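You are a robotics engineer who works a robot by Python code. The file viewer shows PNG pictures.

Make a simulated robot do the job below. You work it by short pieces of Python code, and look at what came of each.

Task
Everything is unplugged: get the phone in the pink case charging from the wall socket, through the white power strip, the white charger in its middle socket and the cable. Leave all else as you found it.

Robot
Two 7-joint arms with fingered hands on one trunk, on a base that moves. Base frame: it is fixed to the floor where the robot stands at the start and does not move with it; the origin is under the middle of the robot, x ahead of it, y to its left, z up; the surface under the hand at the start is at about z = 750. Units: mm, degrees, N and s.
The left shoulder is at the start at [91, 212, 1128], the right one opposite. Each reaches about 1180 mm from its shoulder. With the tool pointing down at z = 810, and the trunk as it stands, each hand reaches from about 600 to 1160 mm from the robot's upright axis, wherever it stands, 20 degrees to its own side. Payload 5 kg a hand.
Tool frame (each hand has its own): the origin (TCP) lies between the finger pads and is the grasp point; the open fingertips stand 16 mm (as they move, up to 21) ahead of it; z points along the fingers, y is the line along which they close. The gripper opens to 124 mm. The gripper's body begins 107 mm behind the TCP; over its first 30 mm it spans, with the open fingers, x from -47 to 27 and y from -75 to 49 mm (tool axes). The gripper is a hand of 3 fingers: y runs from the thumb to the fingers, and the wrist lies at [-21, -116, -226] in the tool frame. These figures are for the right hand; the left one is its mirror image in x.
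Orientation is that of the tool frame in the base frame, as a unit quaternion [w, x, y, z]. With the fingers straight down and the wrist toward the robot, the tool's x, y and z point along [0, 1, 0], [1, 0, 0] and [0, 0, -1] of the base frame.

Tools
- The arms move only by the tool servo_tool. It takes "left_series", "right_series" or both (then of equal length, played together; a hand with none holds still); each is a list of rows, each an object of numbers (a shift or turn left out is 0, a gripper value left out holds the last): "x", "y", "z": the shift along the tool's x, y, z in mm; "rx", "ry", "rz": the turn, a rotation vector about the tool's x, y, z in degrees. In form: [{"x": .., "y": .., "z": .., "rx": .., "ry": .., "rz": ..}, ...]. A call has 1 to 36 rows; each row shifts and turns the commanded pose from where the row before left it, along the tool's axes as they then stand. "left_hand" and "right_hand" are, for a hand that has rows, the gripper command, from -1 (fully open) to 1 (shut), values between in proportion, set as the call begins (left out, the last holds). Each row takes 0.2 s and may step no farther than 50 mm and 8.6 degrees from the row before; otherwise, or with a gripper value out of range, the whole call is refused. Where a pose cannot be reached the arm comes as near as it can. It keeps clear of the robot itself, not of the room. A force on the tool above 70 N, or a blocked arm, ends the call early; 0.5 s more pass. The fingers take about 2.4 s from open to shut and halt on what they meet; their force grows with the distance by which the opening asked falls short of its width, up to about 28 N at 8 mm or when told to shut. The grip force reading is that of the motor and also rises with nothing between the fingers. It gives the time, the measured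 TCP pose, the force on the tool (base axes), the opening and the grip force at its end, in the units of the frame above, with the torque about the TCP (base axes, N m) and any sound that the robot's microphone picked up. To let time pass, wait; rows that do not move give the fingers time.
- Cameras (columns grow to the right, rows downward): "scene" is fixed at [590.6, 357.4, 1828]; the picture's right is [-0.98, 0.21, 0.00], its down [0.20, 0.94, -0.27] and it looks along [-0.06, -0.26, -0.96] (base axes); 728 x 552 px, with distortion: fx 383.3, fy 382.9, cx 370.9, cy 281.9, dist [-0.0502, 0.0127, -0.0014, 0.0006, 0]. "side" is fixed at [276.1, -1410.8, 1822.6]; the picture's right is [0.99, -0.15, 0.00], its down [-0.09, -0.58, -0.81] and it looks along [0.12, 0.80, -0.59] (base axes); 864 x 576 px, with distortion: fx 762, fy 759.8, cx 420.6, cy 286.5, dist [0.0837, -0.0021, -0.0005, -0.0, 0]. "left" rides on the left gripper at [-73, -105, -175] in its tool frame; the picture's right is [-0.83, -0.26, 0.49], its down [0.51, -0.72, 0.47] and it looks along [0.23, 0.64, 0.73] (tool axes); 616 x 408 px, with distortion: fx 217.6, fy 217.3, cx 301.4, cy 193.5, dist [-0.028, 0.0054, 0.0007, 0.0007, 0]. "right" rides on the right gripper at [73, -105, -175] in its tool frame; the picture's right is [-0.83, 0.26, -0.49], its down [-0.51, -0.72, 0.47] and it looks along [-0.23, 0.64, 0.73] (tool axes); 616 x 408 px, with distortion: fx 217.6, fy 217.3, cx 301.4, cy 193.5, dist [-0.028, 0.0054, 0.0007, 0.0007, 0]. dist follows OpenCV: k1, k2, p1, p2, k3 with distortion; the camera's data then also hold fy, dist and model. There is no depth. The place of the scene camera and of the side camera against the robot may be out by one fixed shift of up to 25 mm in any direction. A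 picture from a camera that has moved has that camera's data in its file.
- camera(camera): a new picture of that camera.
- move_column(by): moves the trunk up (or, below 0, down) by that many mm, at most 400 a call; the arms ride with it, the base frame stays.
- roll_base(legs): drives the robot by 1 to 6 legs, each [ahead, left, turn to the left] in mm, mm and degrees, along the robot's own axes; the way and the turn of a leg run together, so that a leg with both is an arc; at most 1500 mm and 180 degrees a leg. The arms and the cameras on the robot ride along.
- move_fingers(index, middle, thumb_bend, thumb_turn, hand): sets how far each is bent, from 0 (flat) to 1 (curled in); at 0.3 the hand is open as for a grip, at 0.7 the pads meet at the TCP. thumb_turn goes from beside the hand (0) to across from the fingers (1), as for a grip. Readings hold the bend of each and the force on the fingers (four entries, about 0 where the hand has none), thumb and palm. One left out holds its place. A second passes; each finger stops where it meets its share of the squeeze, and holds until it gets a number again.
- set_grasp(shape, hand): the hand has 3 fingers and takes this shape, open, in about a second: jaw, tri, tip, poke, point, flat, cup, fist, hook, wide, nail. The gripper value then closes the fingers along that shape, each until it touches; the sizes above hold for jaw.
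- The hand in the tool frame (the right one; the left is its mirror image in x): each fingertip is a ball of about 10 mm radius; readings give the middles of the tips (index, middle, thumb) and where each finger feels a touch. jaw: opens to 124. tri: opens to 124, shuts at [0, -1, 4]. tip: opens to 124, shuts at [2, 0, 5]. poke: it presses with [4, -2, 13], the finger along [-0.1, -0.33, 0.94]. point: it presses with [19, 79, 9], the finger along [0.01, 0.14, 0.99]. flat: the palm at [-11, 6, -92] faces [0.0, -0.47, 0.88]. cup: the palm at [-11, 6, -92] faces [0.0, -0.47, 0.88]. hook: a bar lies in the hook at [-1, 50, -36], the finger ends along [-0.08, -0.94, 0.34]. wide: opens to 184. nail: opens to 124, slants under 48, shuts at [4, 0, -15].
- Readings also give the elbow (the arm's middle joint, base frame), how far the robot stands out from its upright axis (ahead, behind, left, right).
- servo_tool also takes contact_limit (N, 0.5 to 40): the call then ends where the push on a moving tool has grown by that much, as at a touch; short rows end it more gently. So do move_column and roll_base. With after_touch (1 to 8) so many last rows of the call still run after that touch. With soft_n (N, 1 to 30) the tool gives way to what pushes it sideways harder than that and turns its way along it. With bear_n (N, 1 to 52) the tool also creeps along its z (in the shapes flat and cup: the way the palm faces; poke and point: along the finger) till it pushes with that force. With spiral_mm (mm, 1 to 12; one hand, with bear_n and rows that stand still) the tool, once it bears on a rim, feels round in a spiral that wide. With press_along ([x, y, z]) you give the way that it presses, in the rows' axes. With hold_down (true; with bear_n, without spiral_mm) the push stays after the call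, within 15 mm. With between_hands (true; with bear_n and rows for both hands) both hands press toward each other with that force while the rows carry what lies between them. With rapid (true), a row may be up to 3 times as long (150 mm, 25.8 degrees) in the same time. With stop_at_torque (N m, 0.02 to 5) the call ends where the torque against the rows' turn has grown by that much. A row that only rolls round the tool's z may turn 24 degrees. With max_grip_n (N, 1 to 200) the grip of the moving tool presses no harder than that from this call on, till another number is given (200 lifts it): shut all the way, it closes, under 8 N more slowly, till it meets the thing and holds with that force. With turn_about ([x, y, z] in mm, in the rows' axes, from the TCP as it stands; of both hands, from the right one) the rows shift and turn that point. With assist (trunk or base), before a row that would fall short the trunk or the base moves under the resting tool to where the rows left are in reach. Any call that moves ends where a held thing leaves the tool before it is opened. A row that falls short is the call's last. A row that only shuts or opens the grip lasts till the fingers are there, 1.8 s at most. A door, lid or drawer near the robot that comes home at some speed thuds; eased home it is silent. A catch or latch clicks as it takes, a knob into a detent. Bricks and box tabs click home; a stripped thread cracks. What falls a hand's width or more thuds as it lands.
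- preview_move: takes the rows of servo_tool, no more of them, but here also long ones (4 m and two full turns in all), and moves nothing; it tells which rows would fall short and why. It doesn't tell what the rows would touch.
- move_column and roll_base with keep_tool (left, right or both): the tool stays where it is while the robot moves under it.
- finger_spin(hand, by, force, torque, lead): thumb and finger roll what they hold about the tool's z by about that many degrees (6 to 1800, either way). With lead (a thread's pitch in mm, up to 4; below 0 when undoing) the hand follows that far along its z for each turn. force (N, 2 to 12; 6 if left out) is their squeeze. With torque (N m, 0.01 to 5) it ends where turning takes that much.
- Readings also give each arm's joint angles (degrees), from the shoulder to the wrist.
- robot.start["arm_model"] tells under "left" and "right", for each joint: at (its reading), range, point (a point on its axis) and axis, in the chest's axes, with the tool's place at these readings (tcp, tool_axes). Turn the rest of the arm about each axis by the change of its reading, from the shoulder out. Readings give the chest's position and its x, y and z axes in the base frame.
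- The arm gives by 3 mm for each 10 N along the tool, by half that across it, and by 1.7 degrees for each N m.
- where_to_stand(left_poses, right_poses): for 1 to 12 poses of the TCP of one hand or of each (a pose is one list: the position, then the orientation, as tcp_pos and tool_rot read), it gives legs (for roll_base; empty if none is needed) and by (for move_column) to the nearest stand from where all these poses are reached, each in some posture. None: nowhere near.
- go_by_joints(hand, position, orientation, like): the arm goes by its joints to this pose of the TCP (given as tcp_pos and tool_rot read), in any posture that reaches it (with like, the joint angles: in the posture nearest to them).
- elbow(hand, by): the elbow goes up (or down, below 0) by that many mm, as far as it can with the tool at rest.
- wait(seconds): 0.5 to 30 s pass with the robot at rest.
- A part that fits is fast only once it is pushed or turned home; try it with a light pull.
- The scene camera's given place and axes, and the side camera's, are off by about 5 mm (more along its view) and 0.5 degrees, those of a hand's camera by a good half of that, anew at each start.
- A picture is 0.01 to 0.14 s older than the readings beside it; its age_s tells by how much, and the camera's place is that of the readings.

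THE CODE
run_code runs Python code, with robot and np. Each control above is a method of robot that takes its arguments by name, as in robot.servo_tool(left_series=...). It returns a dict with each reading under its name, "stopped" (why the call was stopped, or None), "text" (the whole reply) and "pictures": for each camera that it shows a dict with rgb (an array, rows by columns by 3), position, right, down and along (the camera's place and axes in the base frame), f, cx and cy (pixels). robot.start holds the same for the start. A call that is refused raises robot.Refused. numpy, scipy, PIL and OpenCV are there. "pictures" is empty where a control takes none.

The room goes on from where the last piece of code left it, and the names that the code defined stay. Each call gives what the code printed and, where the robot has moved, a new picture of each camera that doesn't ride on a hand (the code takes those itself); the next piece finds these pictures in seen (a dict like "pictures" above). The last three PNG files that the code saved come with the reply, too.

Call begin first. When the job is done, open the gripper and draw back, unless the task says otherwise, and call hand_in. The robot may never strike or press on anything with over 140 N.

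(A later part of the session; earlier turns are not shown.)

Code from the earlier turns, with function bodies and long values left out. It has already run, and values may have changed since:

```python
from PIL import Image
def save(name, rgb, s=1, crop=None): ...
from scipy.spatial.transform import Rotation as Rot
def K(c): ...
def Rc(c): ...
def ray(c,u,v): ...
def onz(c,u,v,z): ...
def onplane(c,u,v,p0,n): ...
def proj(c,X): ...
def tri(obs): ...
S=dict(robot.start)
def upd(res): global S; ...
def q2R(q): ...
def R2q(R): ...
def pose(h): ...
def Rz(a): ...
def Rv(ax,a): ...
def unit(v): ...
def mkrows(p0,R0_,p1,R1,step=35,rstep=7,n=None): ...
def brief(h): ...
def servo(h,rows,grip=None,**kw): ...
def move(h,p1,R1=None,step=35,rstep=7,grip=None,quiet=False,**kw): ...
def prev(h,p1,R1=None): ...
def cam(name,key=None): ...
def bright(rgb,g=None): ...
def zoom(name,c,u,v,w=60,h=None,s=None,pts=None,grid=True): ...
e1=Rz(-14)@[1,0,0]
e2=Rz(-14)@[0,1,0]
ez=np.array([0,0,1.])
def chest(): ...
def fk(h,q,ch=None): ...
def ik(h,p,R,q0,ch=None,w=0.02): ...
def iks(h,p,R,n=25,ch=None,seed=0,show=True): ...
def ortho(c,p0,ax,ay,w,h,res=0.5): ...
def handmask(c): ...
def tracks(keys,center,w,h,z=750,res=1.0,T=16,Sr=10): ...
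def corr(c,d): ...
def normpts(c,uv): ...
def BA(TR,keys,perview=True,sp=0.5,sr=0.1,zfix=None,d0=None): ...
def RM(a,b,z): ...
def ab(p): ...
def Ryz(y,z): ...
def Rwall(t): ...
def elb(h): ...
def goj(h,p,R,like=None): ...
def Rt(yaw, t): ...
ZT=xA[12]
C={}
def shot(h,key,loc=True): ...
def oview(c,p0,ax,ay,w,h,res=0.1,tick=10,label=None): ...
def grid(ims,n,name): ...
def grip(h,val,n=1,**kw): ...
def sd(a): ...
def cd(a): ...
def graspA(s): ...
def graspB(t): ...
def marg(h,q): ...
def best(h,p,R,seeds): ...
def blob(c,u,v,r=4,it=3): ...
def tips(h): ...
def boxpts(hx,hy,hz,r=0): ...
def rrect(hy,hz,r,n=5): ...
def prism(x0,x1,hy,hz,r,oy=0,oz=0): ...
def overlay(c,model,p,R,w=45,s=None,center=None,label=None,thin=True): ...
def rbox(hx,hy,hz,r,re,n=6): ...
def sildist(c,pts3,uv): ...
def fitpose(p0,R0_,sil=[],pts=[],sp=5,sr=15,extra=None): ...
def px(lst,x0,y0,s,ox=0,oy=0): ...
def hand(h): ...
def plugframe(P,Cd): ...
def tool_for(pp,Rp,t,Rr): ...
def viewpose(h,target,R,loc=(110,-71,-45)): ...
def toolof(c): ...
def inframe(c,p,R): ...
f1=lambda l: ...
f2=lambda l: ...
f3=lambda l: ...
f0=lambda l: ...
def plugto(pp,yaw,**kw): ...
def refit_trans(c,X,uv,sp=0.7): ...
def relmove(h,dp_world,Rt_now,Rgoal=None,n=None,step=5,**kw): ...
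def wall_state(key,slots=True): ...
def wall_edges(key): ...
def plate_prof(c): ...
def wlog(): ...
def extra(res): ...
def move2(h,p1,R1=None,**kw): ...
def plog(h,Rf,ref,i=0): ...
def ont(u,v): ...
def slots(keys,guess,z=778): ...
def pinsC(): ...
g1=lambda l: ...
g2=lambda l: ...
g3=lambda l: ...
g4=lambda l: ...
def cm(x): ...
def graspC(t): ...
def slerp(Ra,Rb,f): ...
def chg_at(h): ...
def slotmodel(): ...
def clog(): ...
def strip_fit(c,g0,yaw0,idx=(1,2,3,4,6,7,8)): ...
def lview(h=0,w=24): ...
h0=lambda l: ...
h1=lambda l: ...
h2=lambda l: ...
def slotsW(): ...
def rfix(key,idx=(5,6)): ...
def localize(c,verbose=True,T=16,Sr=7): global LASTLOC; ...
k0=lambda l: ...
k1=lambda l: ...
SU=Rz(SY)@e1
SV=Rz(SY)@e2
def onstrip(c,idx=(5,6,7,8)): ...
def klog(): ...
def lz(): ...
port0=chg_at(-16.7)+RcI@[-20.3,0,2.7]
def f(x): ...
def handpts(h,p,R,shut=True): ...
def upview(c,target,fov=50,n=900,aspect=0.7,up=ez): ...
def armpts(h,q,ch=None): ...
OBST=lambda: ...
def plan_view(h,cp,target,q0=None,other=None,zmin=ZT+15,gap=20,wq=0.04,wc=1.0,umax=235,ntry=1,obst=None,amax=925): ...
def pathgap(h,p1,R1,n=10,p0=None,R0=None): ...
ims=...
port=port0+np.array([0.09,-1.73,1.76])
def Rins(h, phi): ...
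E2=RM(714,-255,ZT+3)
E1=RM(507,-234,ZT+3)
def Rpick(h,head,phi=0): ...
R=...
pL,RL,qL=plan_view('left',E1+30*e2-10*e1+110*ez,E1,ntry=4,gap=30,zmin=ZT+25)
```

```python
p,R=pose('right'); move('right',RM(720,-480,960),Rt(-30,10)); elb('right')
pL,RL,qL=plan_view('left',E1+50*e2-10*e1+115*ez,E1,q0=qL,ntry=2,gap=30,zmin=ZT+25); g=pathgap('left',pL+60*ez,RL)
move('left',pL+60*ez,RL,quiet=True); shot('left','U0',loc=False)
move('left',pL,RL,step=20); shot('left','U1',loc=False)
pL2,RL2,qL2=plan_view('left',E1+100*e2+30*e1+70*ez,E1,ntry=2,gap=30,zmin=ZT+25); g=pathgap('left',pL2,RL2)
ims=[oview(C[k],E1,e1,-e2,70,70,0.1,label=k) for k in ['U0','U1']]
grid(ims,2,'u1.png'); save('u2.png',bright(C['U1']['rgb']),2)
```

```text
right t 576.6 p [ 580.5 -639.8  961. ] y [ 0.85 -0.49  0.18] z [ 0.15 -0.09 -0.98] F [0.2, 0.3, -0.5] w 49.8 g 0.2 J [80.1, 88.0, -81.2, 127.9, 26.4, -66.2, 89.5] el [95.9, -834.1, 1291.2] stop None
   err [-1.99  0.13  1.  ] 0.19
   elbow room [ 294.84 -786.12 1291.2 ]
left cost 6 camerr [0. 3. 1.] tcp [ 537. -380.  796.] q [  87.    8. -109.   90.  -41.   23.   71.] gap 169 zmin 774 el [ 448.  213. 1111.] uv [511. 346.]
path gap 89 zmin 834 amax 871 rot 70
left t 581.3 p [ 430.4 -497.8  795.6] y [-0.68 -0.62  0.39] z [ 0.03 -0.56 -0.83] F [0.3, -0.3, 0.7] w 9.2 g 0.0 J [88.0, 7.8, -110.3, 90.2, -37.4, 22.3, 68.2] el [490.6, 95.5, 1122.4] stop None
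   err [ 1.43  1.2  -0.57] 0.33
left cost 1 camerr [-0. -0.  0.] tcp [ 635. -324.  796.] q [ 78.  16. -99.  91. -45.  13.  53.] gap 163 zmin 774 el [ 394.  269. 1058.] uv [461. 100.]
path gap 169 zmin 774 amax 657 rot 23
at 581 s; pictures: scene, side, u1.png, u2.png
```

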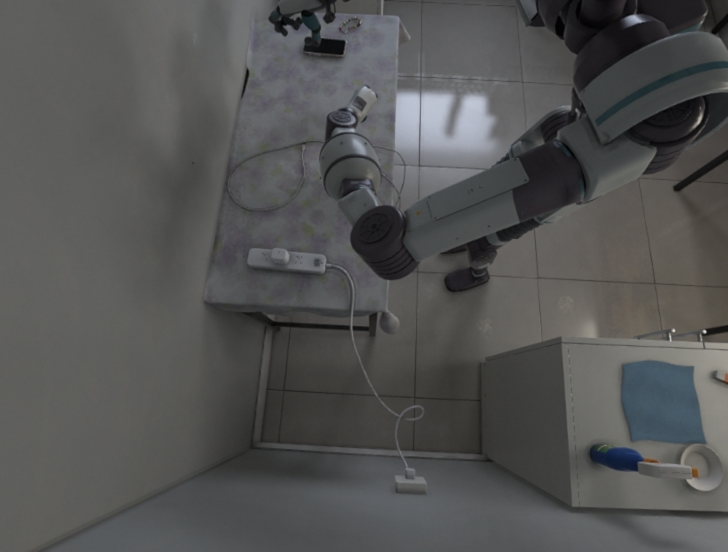

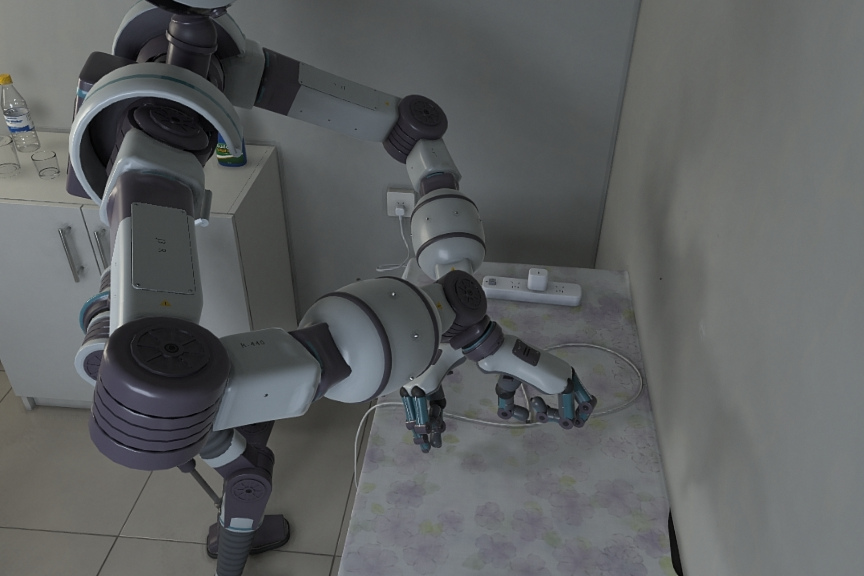

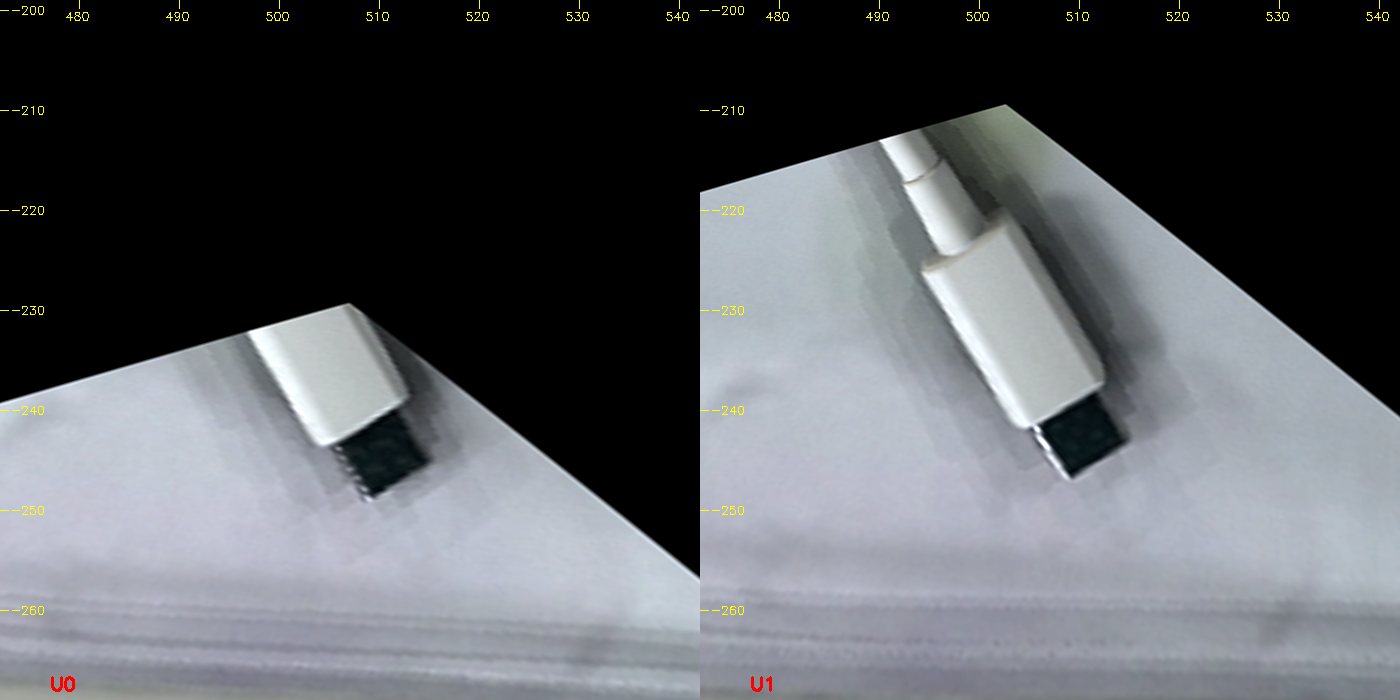

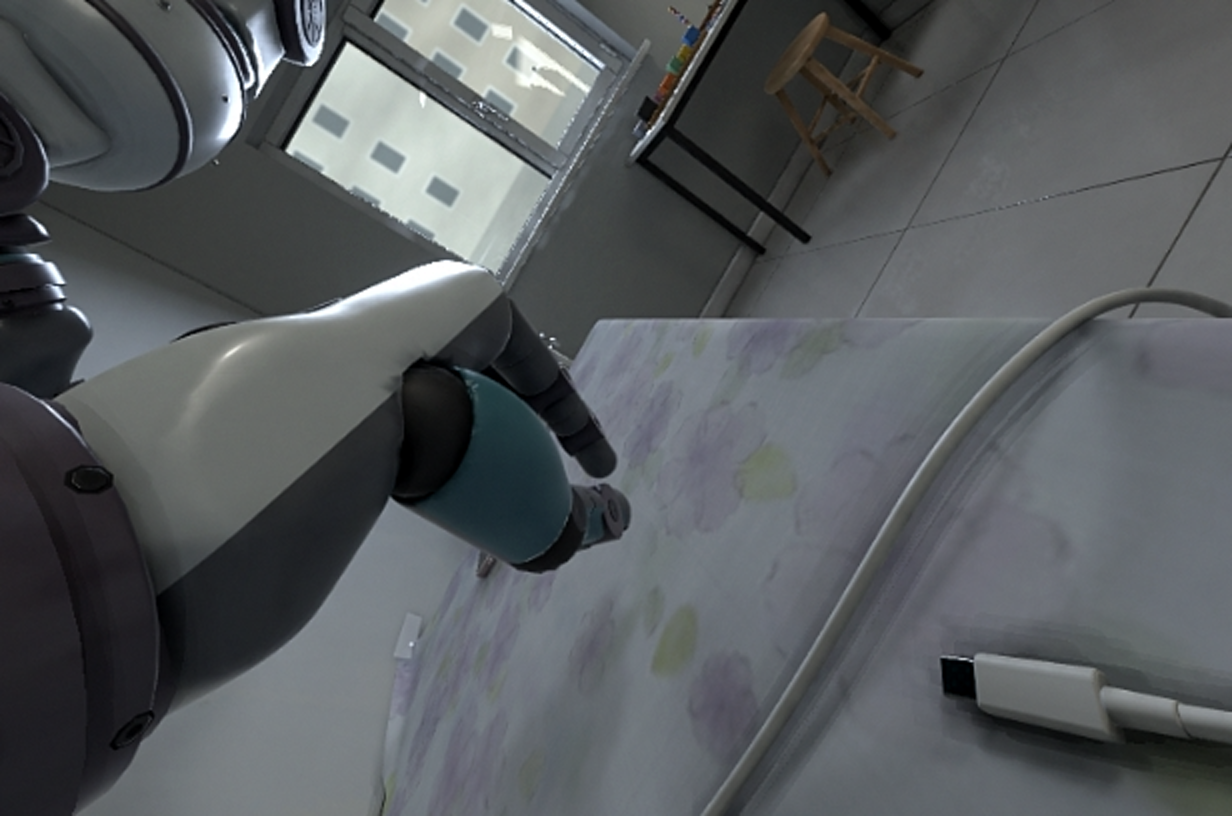

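```python
move('left',pL2,RL2,quiet=True); shot('left','U2',loc=False)
pL3,RL3,qL3=plan_view('left',E2+60*e2-30*e1+105*ez,E2,ntry=3,gap=30,zmin=ZT+25); g=pathgap('left',pL3,RL3)
if g>25:
    move('left',pL3,RL3); shot('left','V1',loc=False)
pL4,RL4,qL4=plan_view('left',E2+40*e2-90*e1+60*ez,E2,ntry=3,gap=30,zmin=ZT+25); g=pathgap('left',pL4,RL4)
if g>25:
    move('left',pL4,RL4); shot('left','V2',loc=False)
ims=[oview(C[k],E,e1,-e2,60,60,0.1,label=k) for k,E in [('U1',E1),('U2',E1),('V1',E2),('V2',E2)] if k in C]
grid(ims,2,'u1.png')
```

```text
left cost 1 camerr [-0.  0. -0.] tcp [ 777. -386.  820.] q [  89.    1. -105.   71.  -52.   15.   48.] gap 92 zmin 798 el [ 471.  151. 1130.] uv [507. 181.]
path gap 91 zmin 774 amax 799 rot 27
left t 584.3 p [ 659.7 -562.4  823.3] y [-0.76 -0.65 -0.08] z [ 0.58 -0.61 -0.54] F [0.1, 0.4, 0.0] w 9.2 g 0.1 J [89.4, 0.4, -105.5, 71.3, -50.9, 14.1, 47.3] el [495.6, 34.8, 1134.3] stop None
   err [-0.95 -0.32  3.64] 0.26
left cost 0 camerr [0. 0. 0.] tcp [ 731. -402.  805.] q [  85.    3. -107.   79.  -54.   -1.   44.] gap 103 zmin 783 el [ 452.  166. 1096.] uv [506. 344.]
path gap 88 zmin 783 amax 798 rot 10
left t 585.3 p [ 612.5 -568.2  803.8] y [-0.71 -0.7  -0.06] z [ 0.66 -0.64 -0.4 ] F [-0.7, -0.4, 0.4] w 9.2 g 0.0 J [84.2, 2.7, -106.9, 78.8, -54.8, -0.7, 43.2] el [477.7, 47.9, 1096.3] stop None
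   err [ 0.16 -1.57 -1.46] 0.31
at 585 s; pictures: scene, side, u1.png
```

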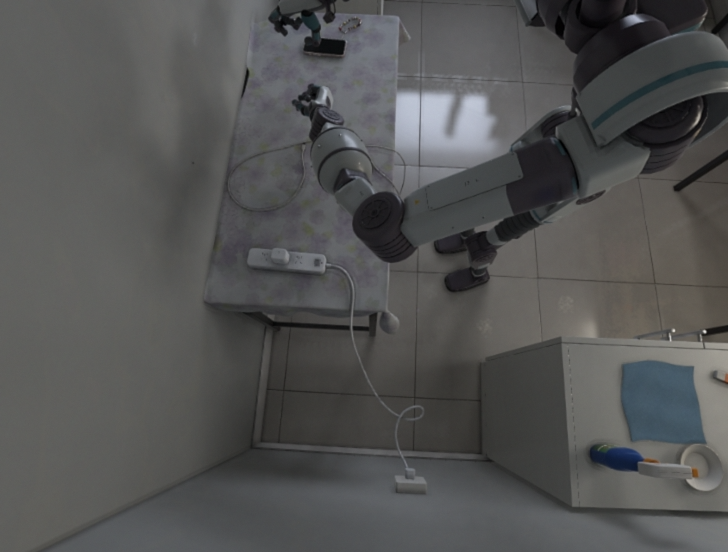

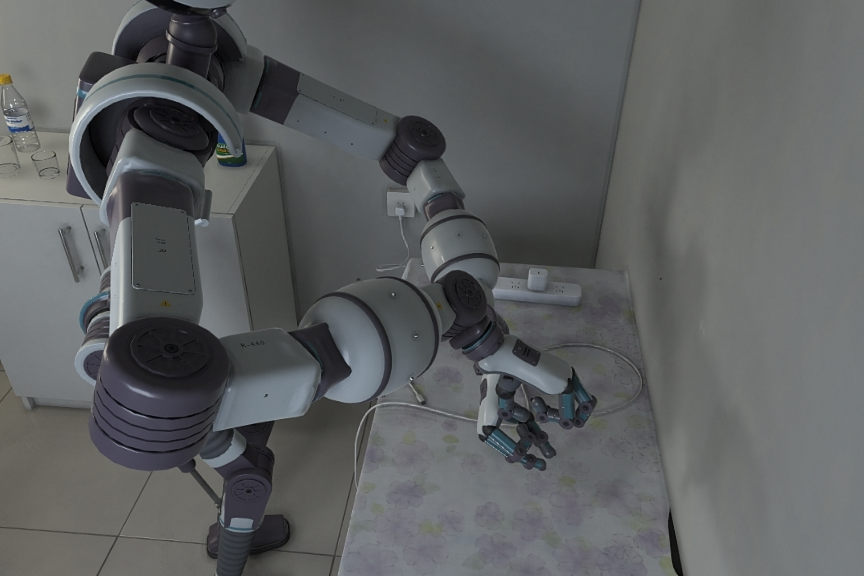

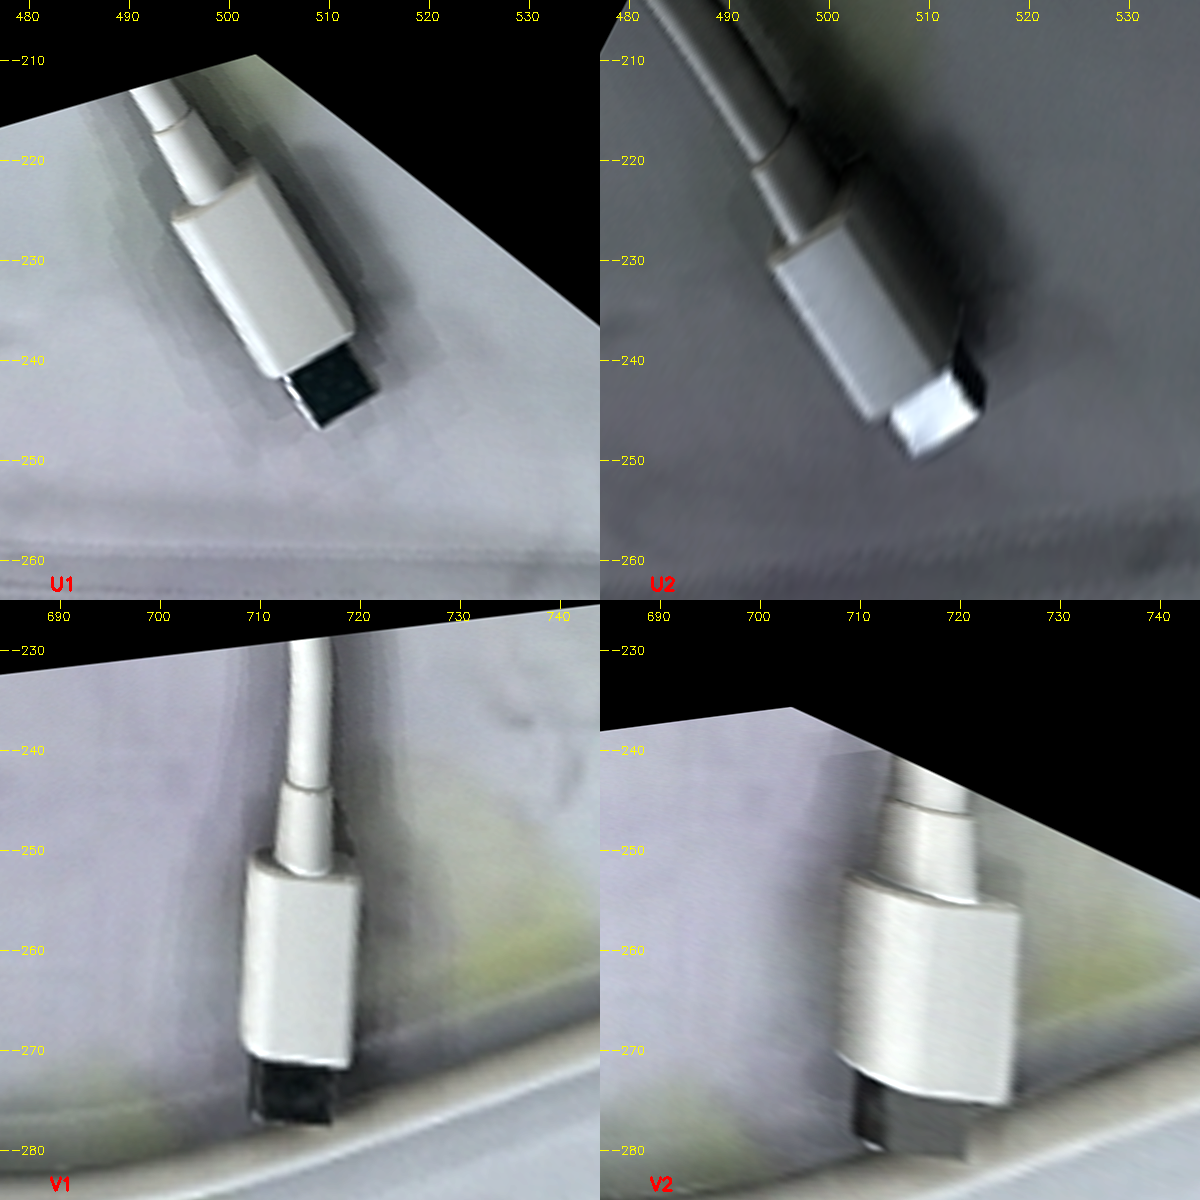

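```python
E1=RM(503.3,-231.3,ZT+3); u1=cd(-60)*e1+sd(-60)*e2; w1=np.cross(ez,u1)
E2=RM(714,-260.5,ZT+3)
pL,RL,qL=plan_view('left',E1-100*u1+45*ez,E1,ntry=3,gap=30,zmin=ZT+22); g=pathgap('left',pL,RL)
pR,RR,qR=plan_view('right',E1+100*u1+40*ez,E1,q0=[85,45,-90,110,30,-70,80],ntry=6,gap=30,zmin=ZT+22,other=armpts('left',np.array([120,56,-127,108,-51,30,85.]))[2:])
```

```text
left cost 1 camerr [ 0. -0.  0.] tcp [ 539. -342.  793.] q [  79.   18. -109.  103.  -55.   -2.   43.] gap 198 zmin 771 el [ 387.  282. 1062.] uv [394. 254.]
path gap 106 zmin 771 amax 754 rot 15
right cost 15 camerr [-0.  0.  0.] tcp [ 609. -111.  795.] q [ 68.  58. -94.  97.  10.  42.  10.] gap 201 zmin 771 el [ 436. -660. 1122.] uv [ 97. 123.]
at 585 s; pictures: none, as the robot has not moved
```

```python
move('left',pL,RL); shot('left','U3',loc=False)
pL,RL,qL=plan_view('left',E1+10*u1+5*w1+125*ez,E1,ntry=3,gap=30,zmin=ZT+22); g=pathgap('left',pL,RL)
move('left',RM(560,-100,930),Rt(-70,10)); elb('left')
g=pathgap('right',pR+50*ez,RR)
print(np.degrees(Rot.from_matrix(pose('right')[1].T@RR).as_rotvec()))
im,_,_=upview(C['U3'],E1,18,n=800); Image.fromarray(im).save('u3.png')
```

```text
left t 587.0 p [ 441.5 -463.3  792.8] y [-0.77 -0.62  0.15] z [ 0.49 -0.73 -0.48] F [0.0, 0.0, 0.5] w 9.2 g 0.0 J [78.2, 18.4, -108.1, 102.8, -52.5, -0.9, 40.8] el [439.4, 183.4, 1057.4] stop None
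   err [ 1.12 -0.83 -0.57] 0.37
left cost 43 camerr [ 5. -4.  3.] tcp [ 324. -198.  797.] q [ 101.    3. -124.  103.  -62.   77.  -38.] gap 179 zmin 771 el [ 492.  179. 1215.] uv [514.  38.]
path gap 179 zmin 768 amax 618 rot 136
left t 589.9 p [ 517.5 -231.   932.1] y [ 0.34 -0.92  0.18] z [ 0.06 -0.17 -0.98] F [-0.5, -0.9, -0.4] w 9.2 g 0.1 J [125.1, 29.1, -133.0, 124.7, 17.3, -19.2, 78.8] el [474.3, 270.9, 1404.3] stop None
   err [-1.67  1.51  2.1 ] 0.46
   elbow room [ 394.67  377.6  1404.3 ]
path gap 6 zmin 821 amax 766 rot 127
[ -53.21   39.38 -108.65]
at 590 s; pictures: scene, side, u3.png
```

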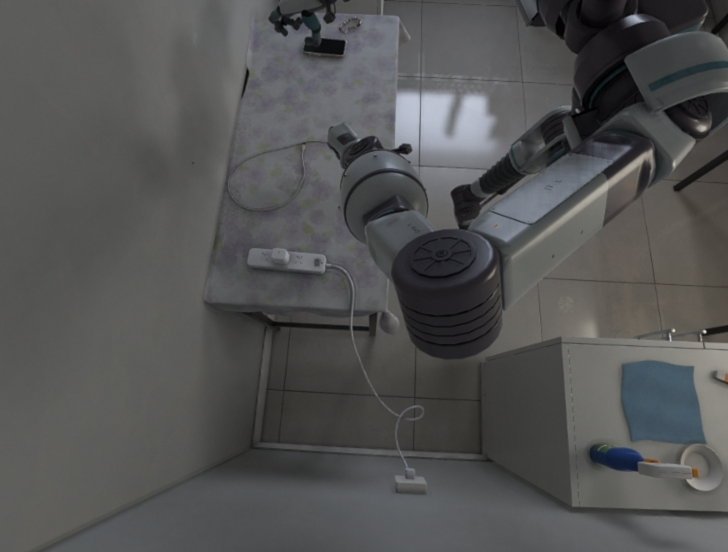

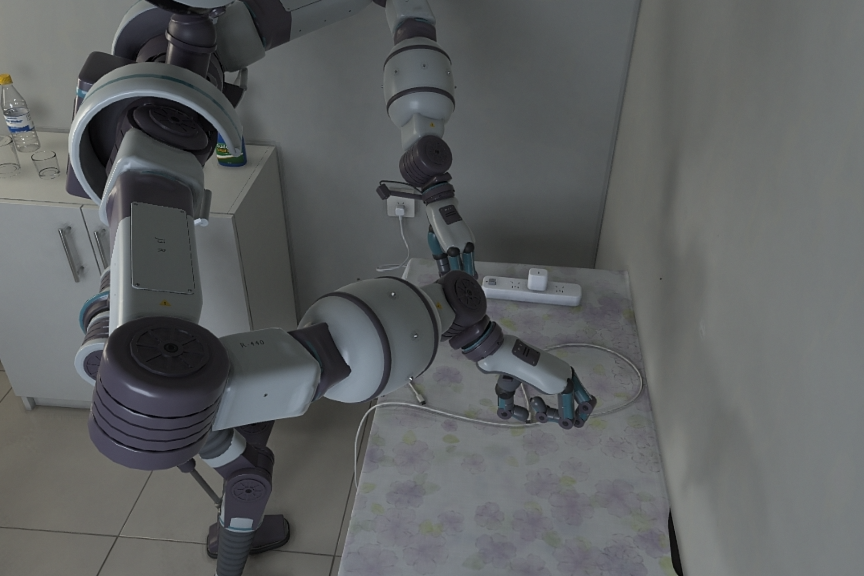

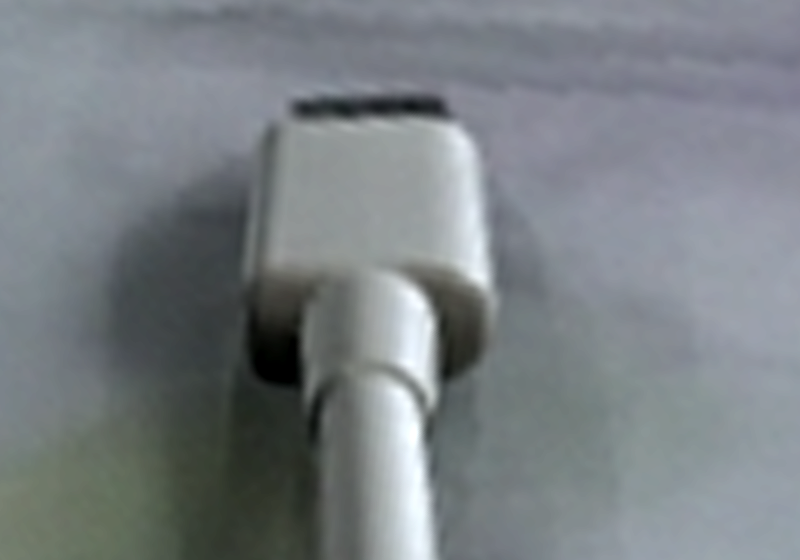

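```python
u2=cd(-91)*e1+sd(-91)*e2; w2=np.cross(ez,u2)
ims=[oview(C['U1'],E1,u1,-w1,44,22,0.04,tick=5,label='U1'),oview(C['V1'],E2,u2,-w2,44,22,0.04,tick=5,label='V1')]
grid(ims,1,'u1.png')
for k,E,u,w in [('U1',E1,u1,w1),('U3',E1,u1,w1),('V1',E2,u2,w2),('V2',E2,u2,w2)]:
    d=C[k]['position']-E; print(k,d@u,d@w,d[2])
print([k for k in C if k[0]=='R'])
```

```text
U1 -47.81682907927316 17.640696053268535 115.7695351840747
U3 -99.02954529583684 -0.3568469643700207 45.57276275146569
V1 -63.178536818797205 -33.36537753141627 106.21718127427789
V2 -40.3111339953426 -91.90235768463589 58.70643973423262
['R1', 'R2', 'R3', 'R4', 'R5', 'R6', 'R7', 'R8', 'R9', 'R10', 'R11']
at 590 s; pictures: u1.png
```

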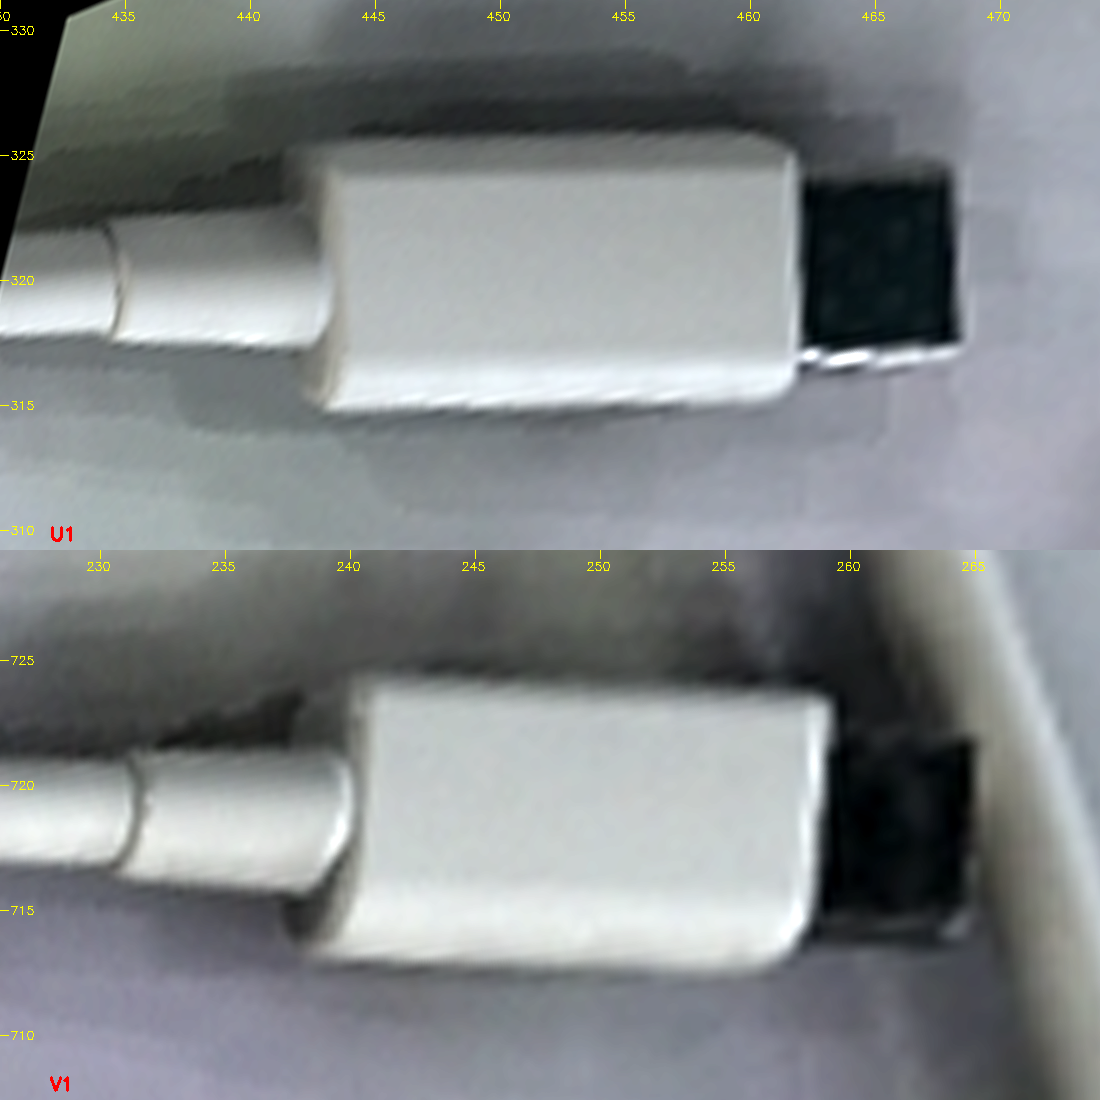

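```python
CON=[prism(-9.4,9.4,5.3,3.0,2.0),prism(9.4,16.3,4.12,1.2,1.15),prism(-18,-9.4,2.6,2.6,2.55)]
hd1=-58.5; u1=cd(hd1)*e1+sd(hd1)*e2; w1=np.cross(ez,u1); E1c=E1-0.5*u1; RE1=np.stack([u1,w1,ez],1)
upd(robot.set_grasp(shape='nail',hand='left')); upd(robot.wait(seconds=1.0))
grip('left',0.66,5,max_grip_n=5); print(S['left_width'],S['left_fingertips'],S['left_bend'])
RP=Rpick('left',hd1,0); ft=np.array(S['left_fingertips']); mid=(ft[0]+ft[2])/2; print(mid)
gp=E1c-2.5*u1; 
pk=gp-RP@[mid[0],mid[1],0]; pk[2]=ZT-5.5
print(ab(pk)); pathgap('left',pk+50*ez,RP)
move('left',pk+90*ez,RP,quiet=True); move('left',pk+35*ez,RP,step=20); elb('left')
c=shot('left','P1',loc=False); p,R=toolof(c)
grid([overlay(c,CON,E1c,RE1,w=40,s=10),],1,'p1.png'); save('p2.png',bright(c['rgb']),2)
```

```text
21.5 [[-4.9, 20.4, -14.9], [12.8, -4.6, -57.2], [-2.7, -20.9, -17.3]] [0.72, 0.93, 0.5, 1.0]
[ -3.8   -0.25 -16.1 ]
[ 503.5  -232.11  743.87]
path gap 138 zmin 772 amax 661 rot 93
left t 599.3 p [ 433.2 -347.4  775.8] y [-0.96 -0.3  -0.  ] z [ 0. -0. -1.] F [-0.3, -0.1, 0.4] w 21.5 g 0.0 J [107.3, -1.7, -127.1, 88.9, -44.7, 50.0, 78.8] el [526.5, 17.6, 1271.0] stop None
   err [ 0.8  -0.37 -3.07] 0.34
   elbow room [ 506.6   144.45 1271.  ]
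at 599 s; pictures: scene, side, p1.png, p2.png
```

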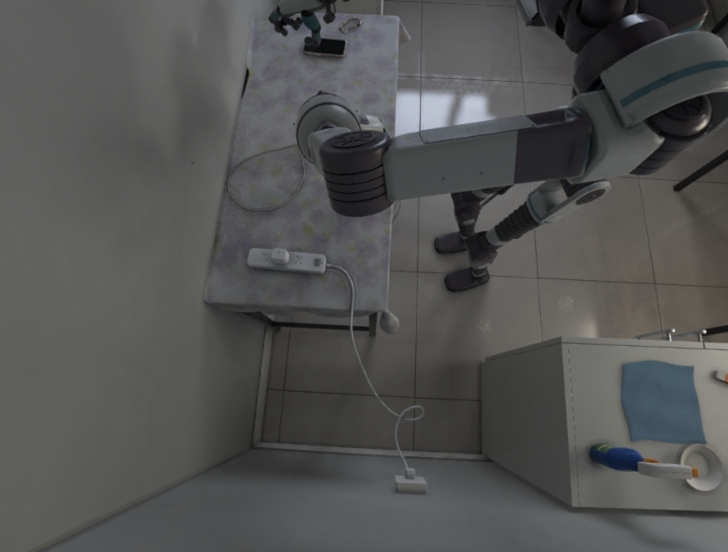

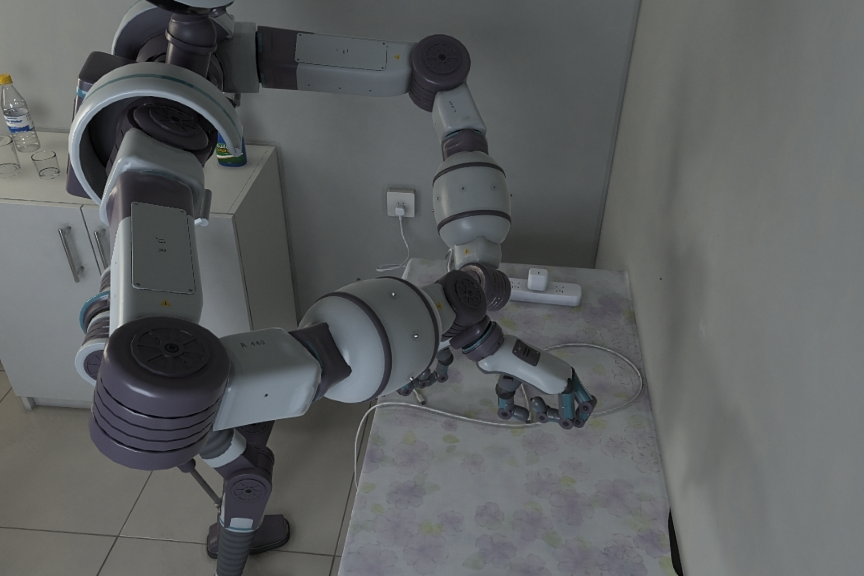

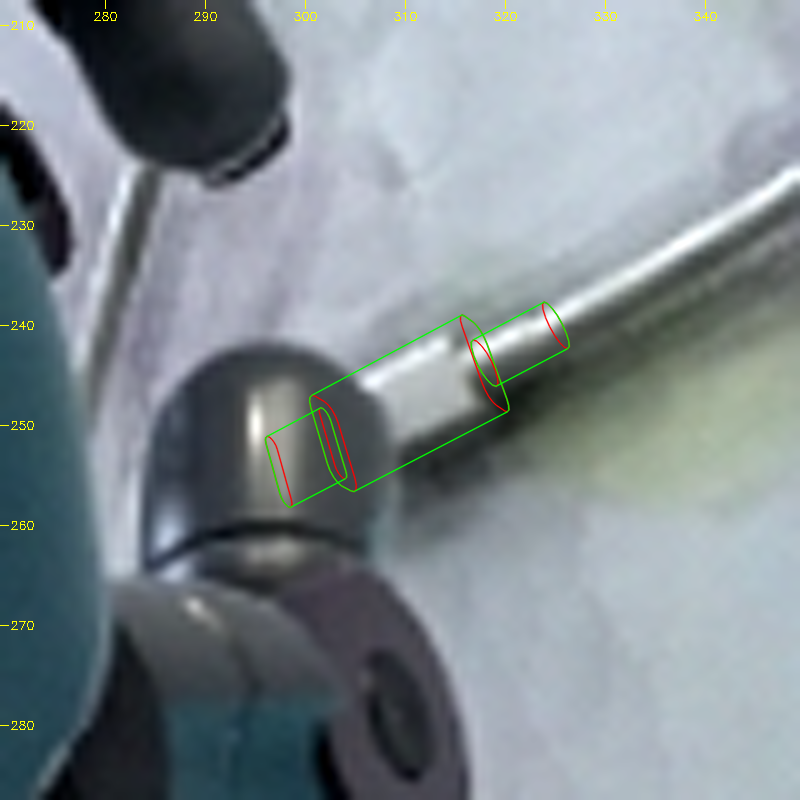

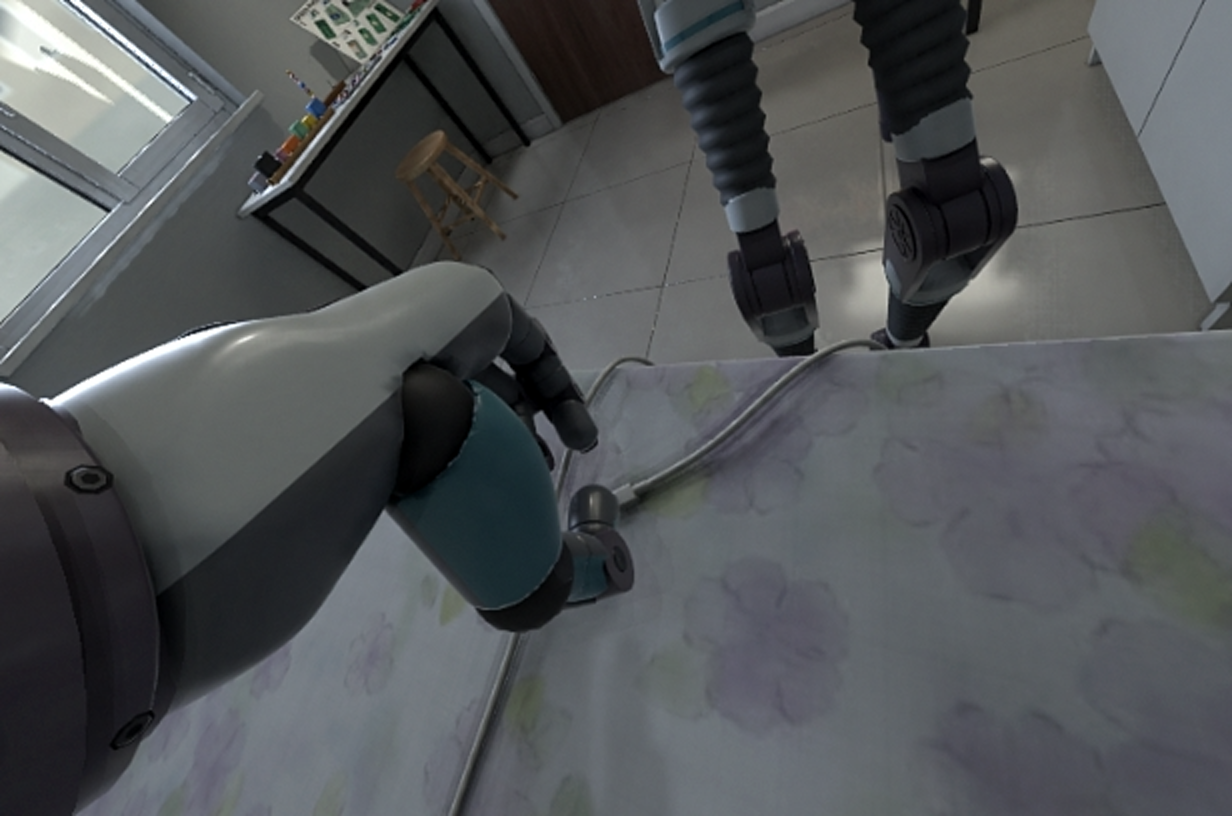

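```python
qk,e=ik('left',pk,RP,S['left_joint angles']); oth=armpts('left',qk)[2:]
o2=armpts('left',np.array(S['left_joint angles']))[2:]
oth=(np.vstack([oth[0],o2[0]]),np.r_[oth[1],o2[1]])
for d in [100*u1+30*ez, 90*u1-40*w1+30*ez, 60*u1-80*w1+35*ez]:
    pR,RR,qR=plan_view('right',E1+d,E1,q0=[75,60,-90,110,20,-30,50],ntry=6,gap=25,zmin=ZT+18,other=oth)
    pathgap('right',pR,RR)
```

```text
right cost 139 camerr [ 3. -6. 10.] tcp [ 363. -274.  861.] q [ 58.  63. -90.  97. 147. -94.  81.] gap 23 zmin 767 el [ 386. -697. 1114.] uv [79. 36.]
path gap 23 zmin 767 amax 766 rot 146
right cost 111 camerr [-3. -2.  9.] tcp [ 360. -199.  860.] q [ 30.  64. -63. 107. 152. -70.  84.] gap 23 zmin 766 el [ 292. -729. 1081.] uv [82. 36.]
path gap -6 zmin 766 amax 766 rot 155
right cost 150 camerr [-8. -9.  1.] tcp [ 671. -297.  789.] q [ 60.  69. -99. 115. -71. -56. 102.] gap 24 zmin 767 el [ 364. -730. 1153.] uv [73. 32.]
path gap 26 zmin 767 amax 766 rot 74
at 599 s; pictures: none, as the robot has not moved
```

```python
move2('left',pk+11*ez,RP,step=8,contact_limit=3)
c=shot('left','P2',loc=False); p,R=toolof(c)
im=overlay(c,CON,E1c,RE1,w=35,s=12)
Image.fromarray(im).save('p1.png'); print('conn in tool',R.T@(E1c-p))
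```

```text
left t 601.3 p [ 431.2 -348.1  754.8] y [-0.96 -0.29 -0.  ] z [ 0.  0. -1.] F [-0.4, -0.6, 1.0] w 21.5 g 0.0 J [101.9, 0.1, -123.1, 86.9, -52.2, 53.2, 81.7] el [519.4, 32.1, 1225.2] stop None
   err [-1.2  -1.07 -0.07]
conn in tool [-2.57 -3.42  3.58]
at 601 s; pictures: scene, side, p1.png
```

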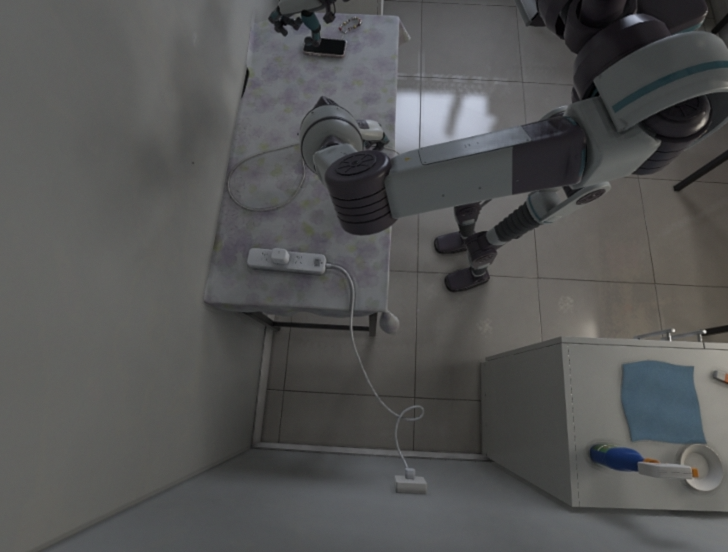

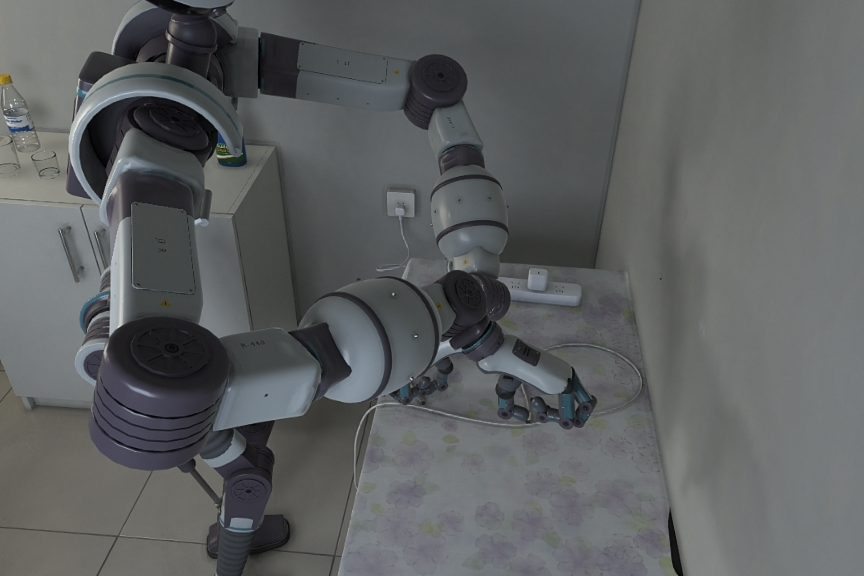

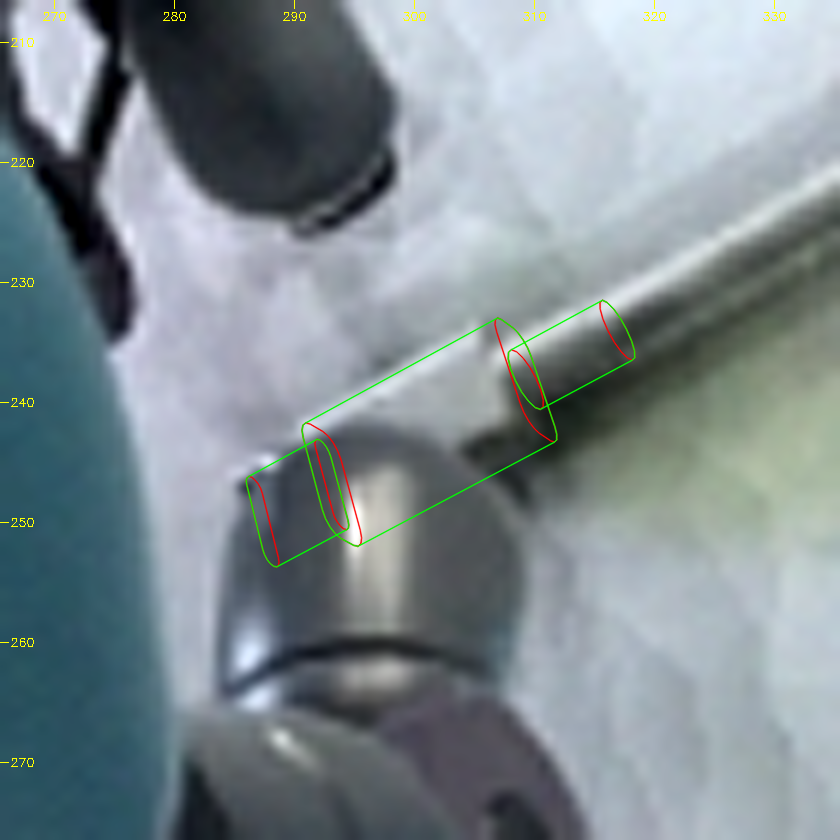

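```python
E1c=E1c+1.1*u1
servo('left',[{'y':-1.4,'z':1.0},{'y':-1.3,'z':1.0}]); 
servo('left',[{'z':2.5},{'z':2.5}],contact_limit=3); brief('left')
c=shot('left','P3',loc=False); p,R=toolof(c)
im=overlay(c,CON,E1c,RE1,w=35,s=12)
Image.fromarray(im).save('p1.png'); print('conn in tool',R.T@(E1c-p)); p,R=pose('left'); print(R.T@(E1c-p))
```

```text
left t 603.2 p [ 434.8 -347.   747. ] y [-0.95 -0.3  -0.  ] z [-0.  0. -1.] F [0.6, -0.3, 0.1] w 21.5 g 0.0 J [98.9, 1.5, -120.0, 85.8, -56.3, 55.9, 83.1] el [514.5, 41.8, 1203.5] stop None
conn in tool [-0.81  0.41 -3.63]
[-0.91  2.05 -5.37]
at 604 s; pictures: scene, side, p1.png
```

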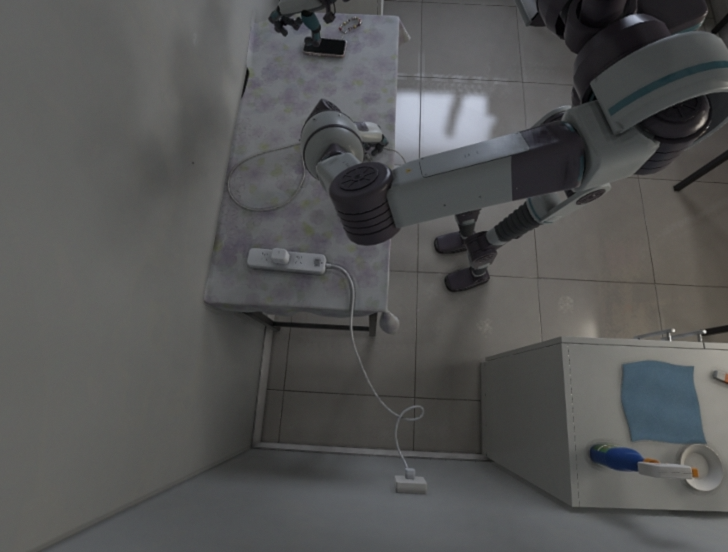

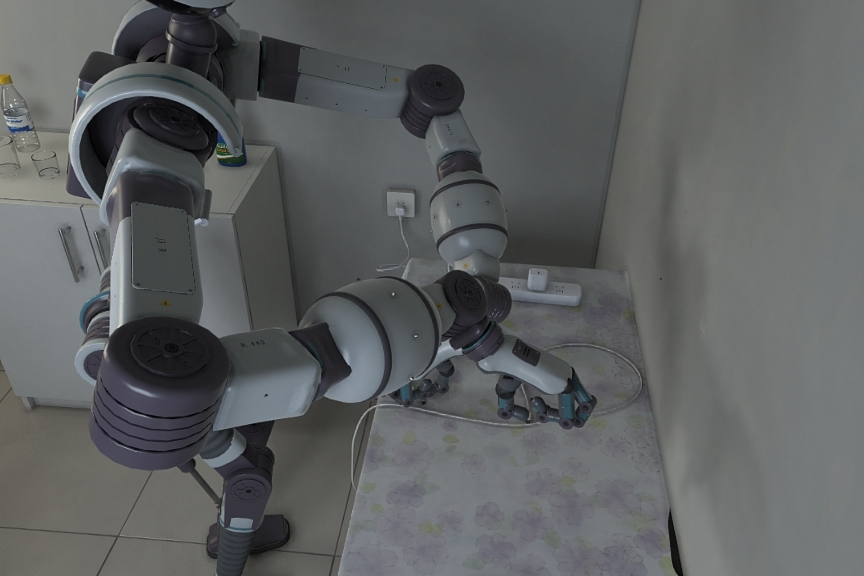

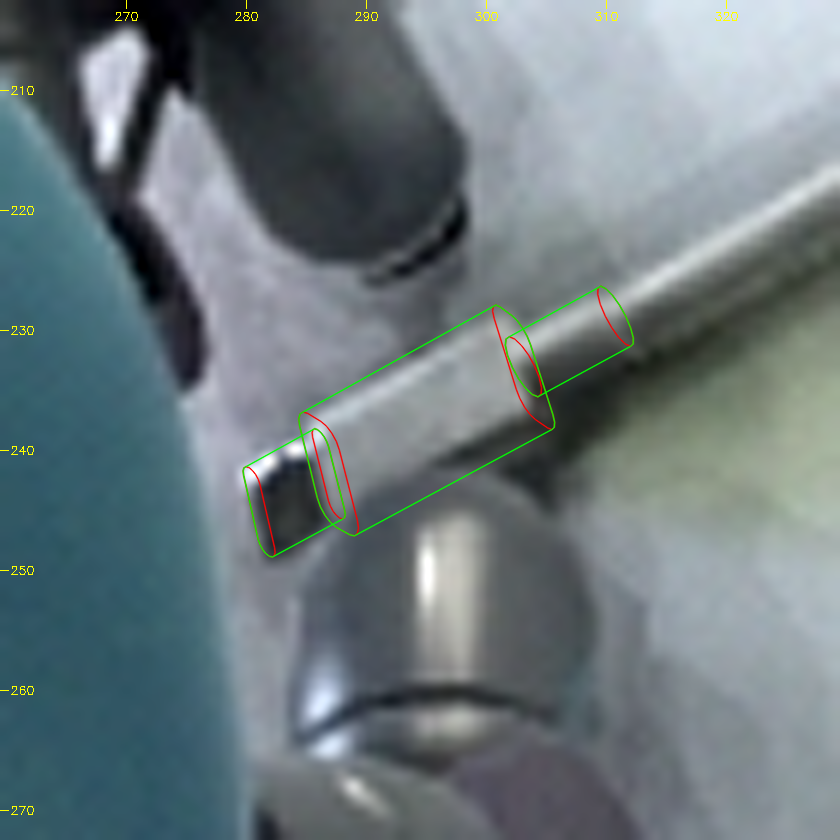

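```python
r=servo('left',[{'x':0.0}]*3,bear_n=3); brief('left'); extra(r); print(S['left_finger forces'],S.get('left_touch'))
r=servo('left',[{'x':0.0}]*8,1.0,bear_n=3,max_grip_n=5); brief('left'); extra(r); print(S['left_finger forces'],S['left_fingertips'],S['left_touch'])
c=shot('left','P4',loc=False); p,R=toolof(c)
im=overlay(c,CON,E1c,RE1,w=35,s=12)
Image.fromarray(im).save('p1.png'); print('conn in tool',R.T@(E1c-p))
```

```text
left t 604.6 p [ 435.3 -347.7  743.8] y [-0.95 -0.3  -0.  ] z [-0.  0. -1.] F [-0.6, -0.6, 2.7] w 21.7 g 0.1 J [98.6, 1.4, -120.1, 85.6, -56.4, 55.9, 83.0] el [518.9, 44.7, 1202.3] stop None
None {'left_mean force': [-0.25, -0.22, 0.73], 'right_mean force': [0.26, -0.26, -0.23]}
[0.0, 0.0, 0.1, 0.0, 0.0, 0.0] [[-13.5, 24.3, 5.4], [13.5, 23.3, 5.0], [-0.7, -31.1, 4.7]]
left t 607.5 p [ 434.4 -347.1  745.6] y [-0.95 -0.3  -0.  ] z [-0.  0. -1.] F [-2.2, -0.2, 3.2] w 2.9 g 5.0 J [98.7, 1.3, -120.0, 85.5, -56.4, 55.9, 83.1] el [517.4, 43.1, 1200.3] stop None
None {'left_mean force': [-1.39, -0.84, 2.99], 'right_mean force': [0.04, -0.1, 0.0]}
[4.1, 0.0, 0.0, 0.1, 4.6, 0.1] [[-5.3, 11.0, -13.6], [13.4, -3.7, -69.3], [-2.8, -14.3, -16.1]] [[-2.0, 4.0, -6.7], None, [-1.6, -5.8, -7.8]]
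conn in tool [-1.46 -0.46 -6.72]
at 607 s; pictures: scene, side, p1.png
```

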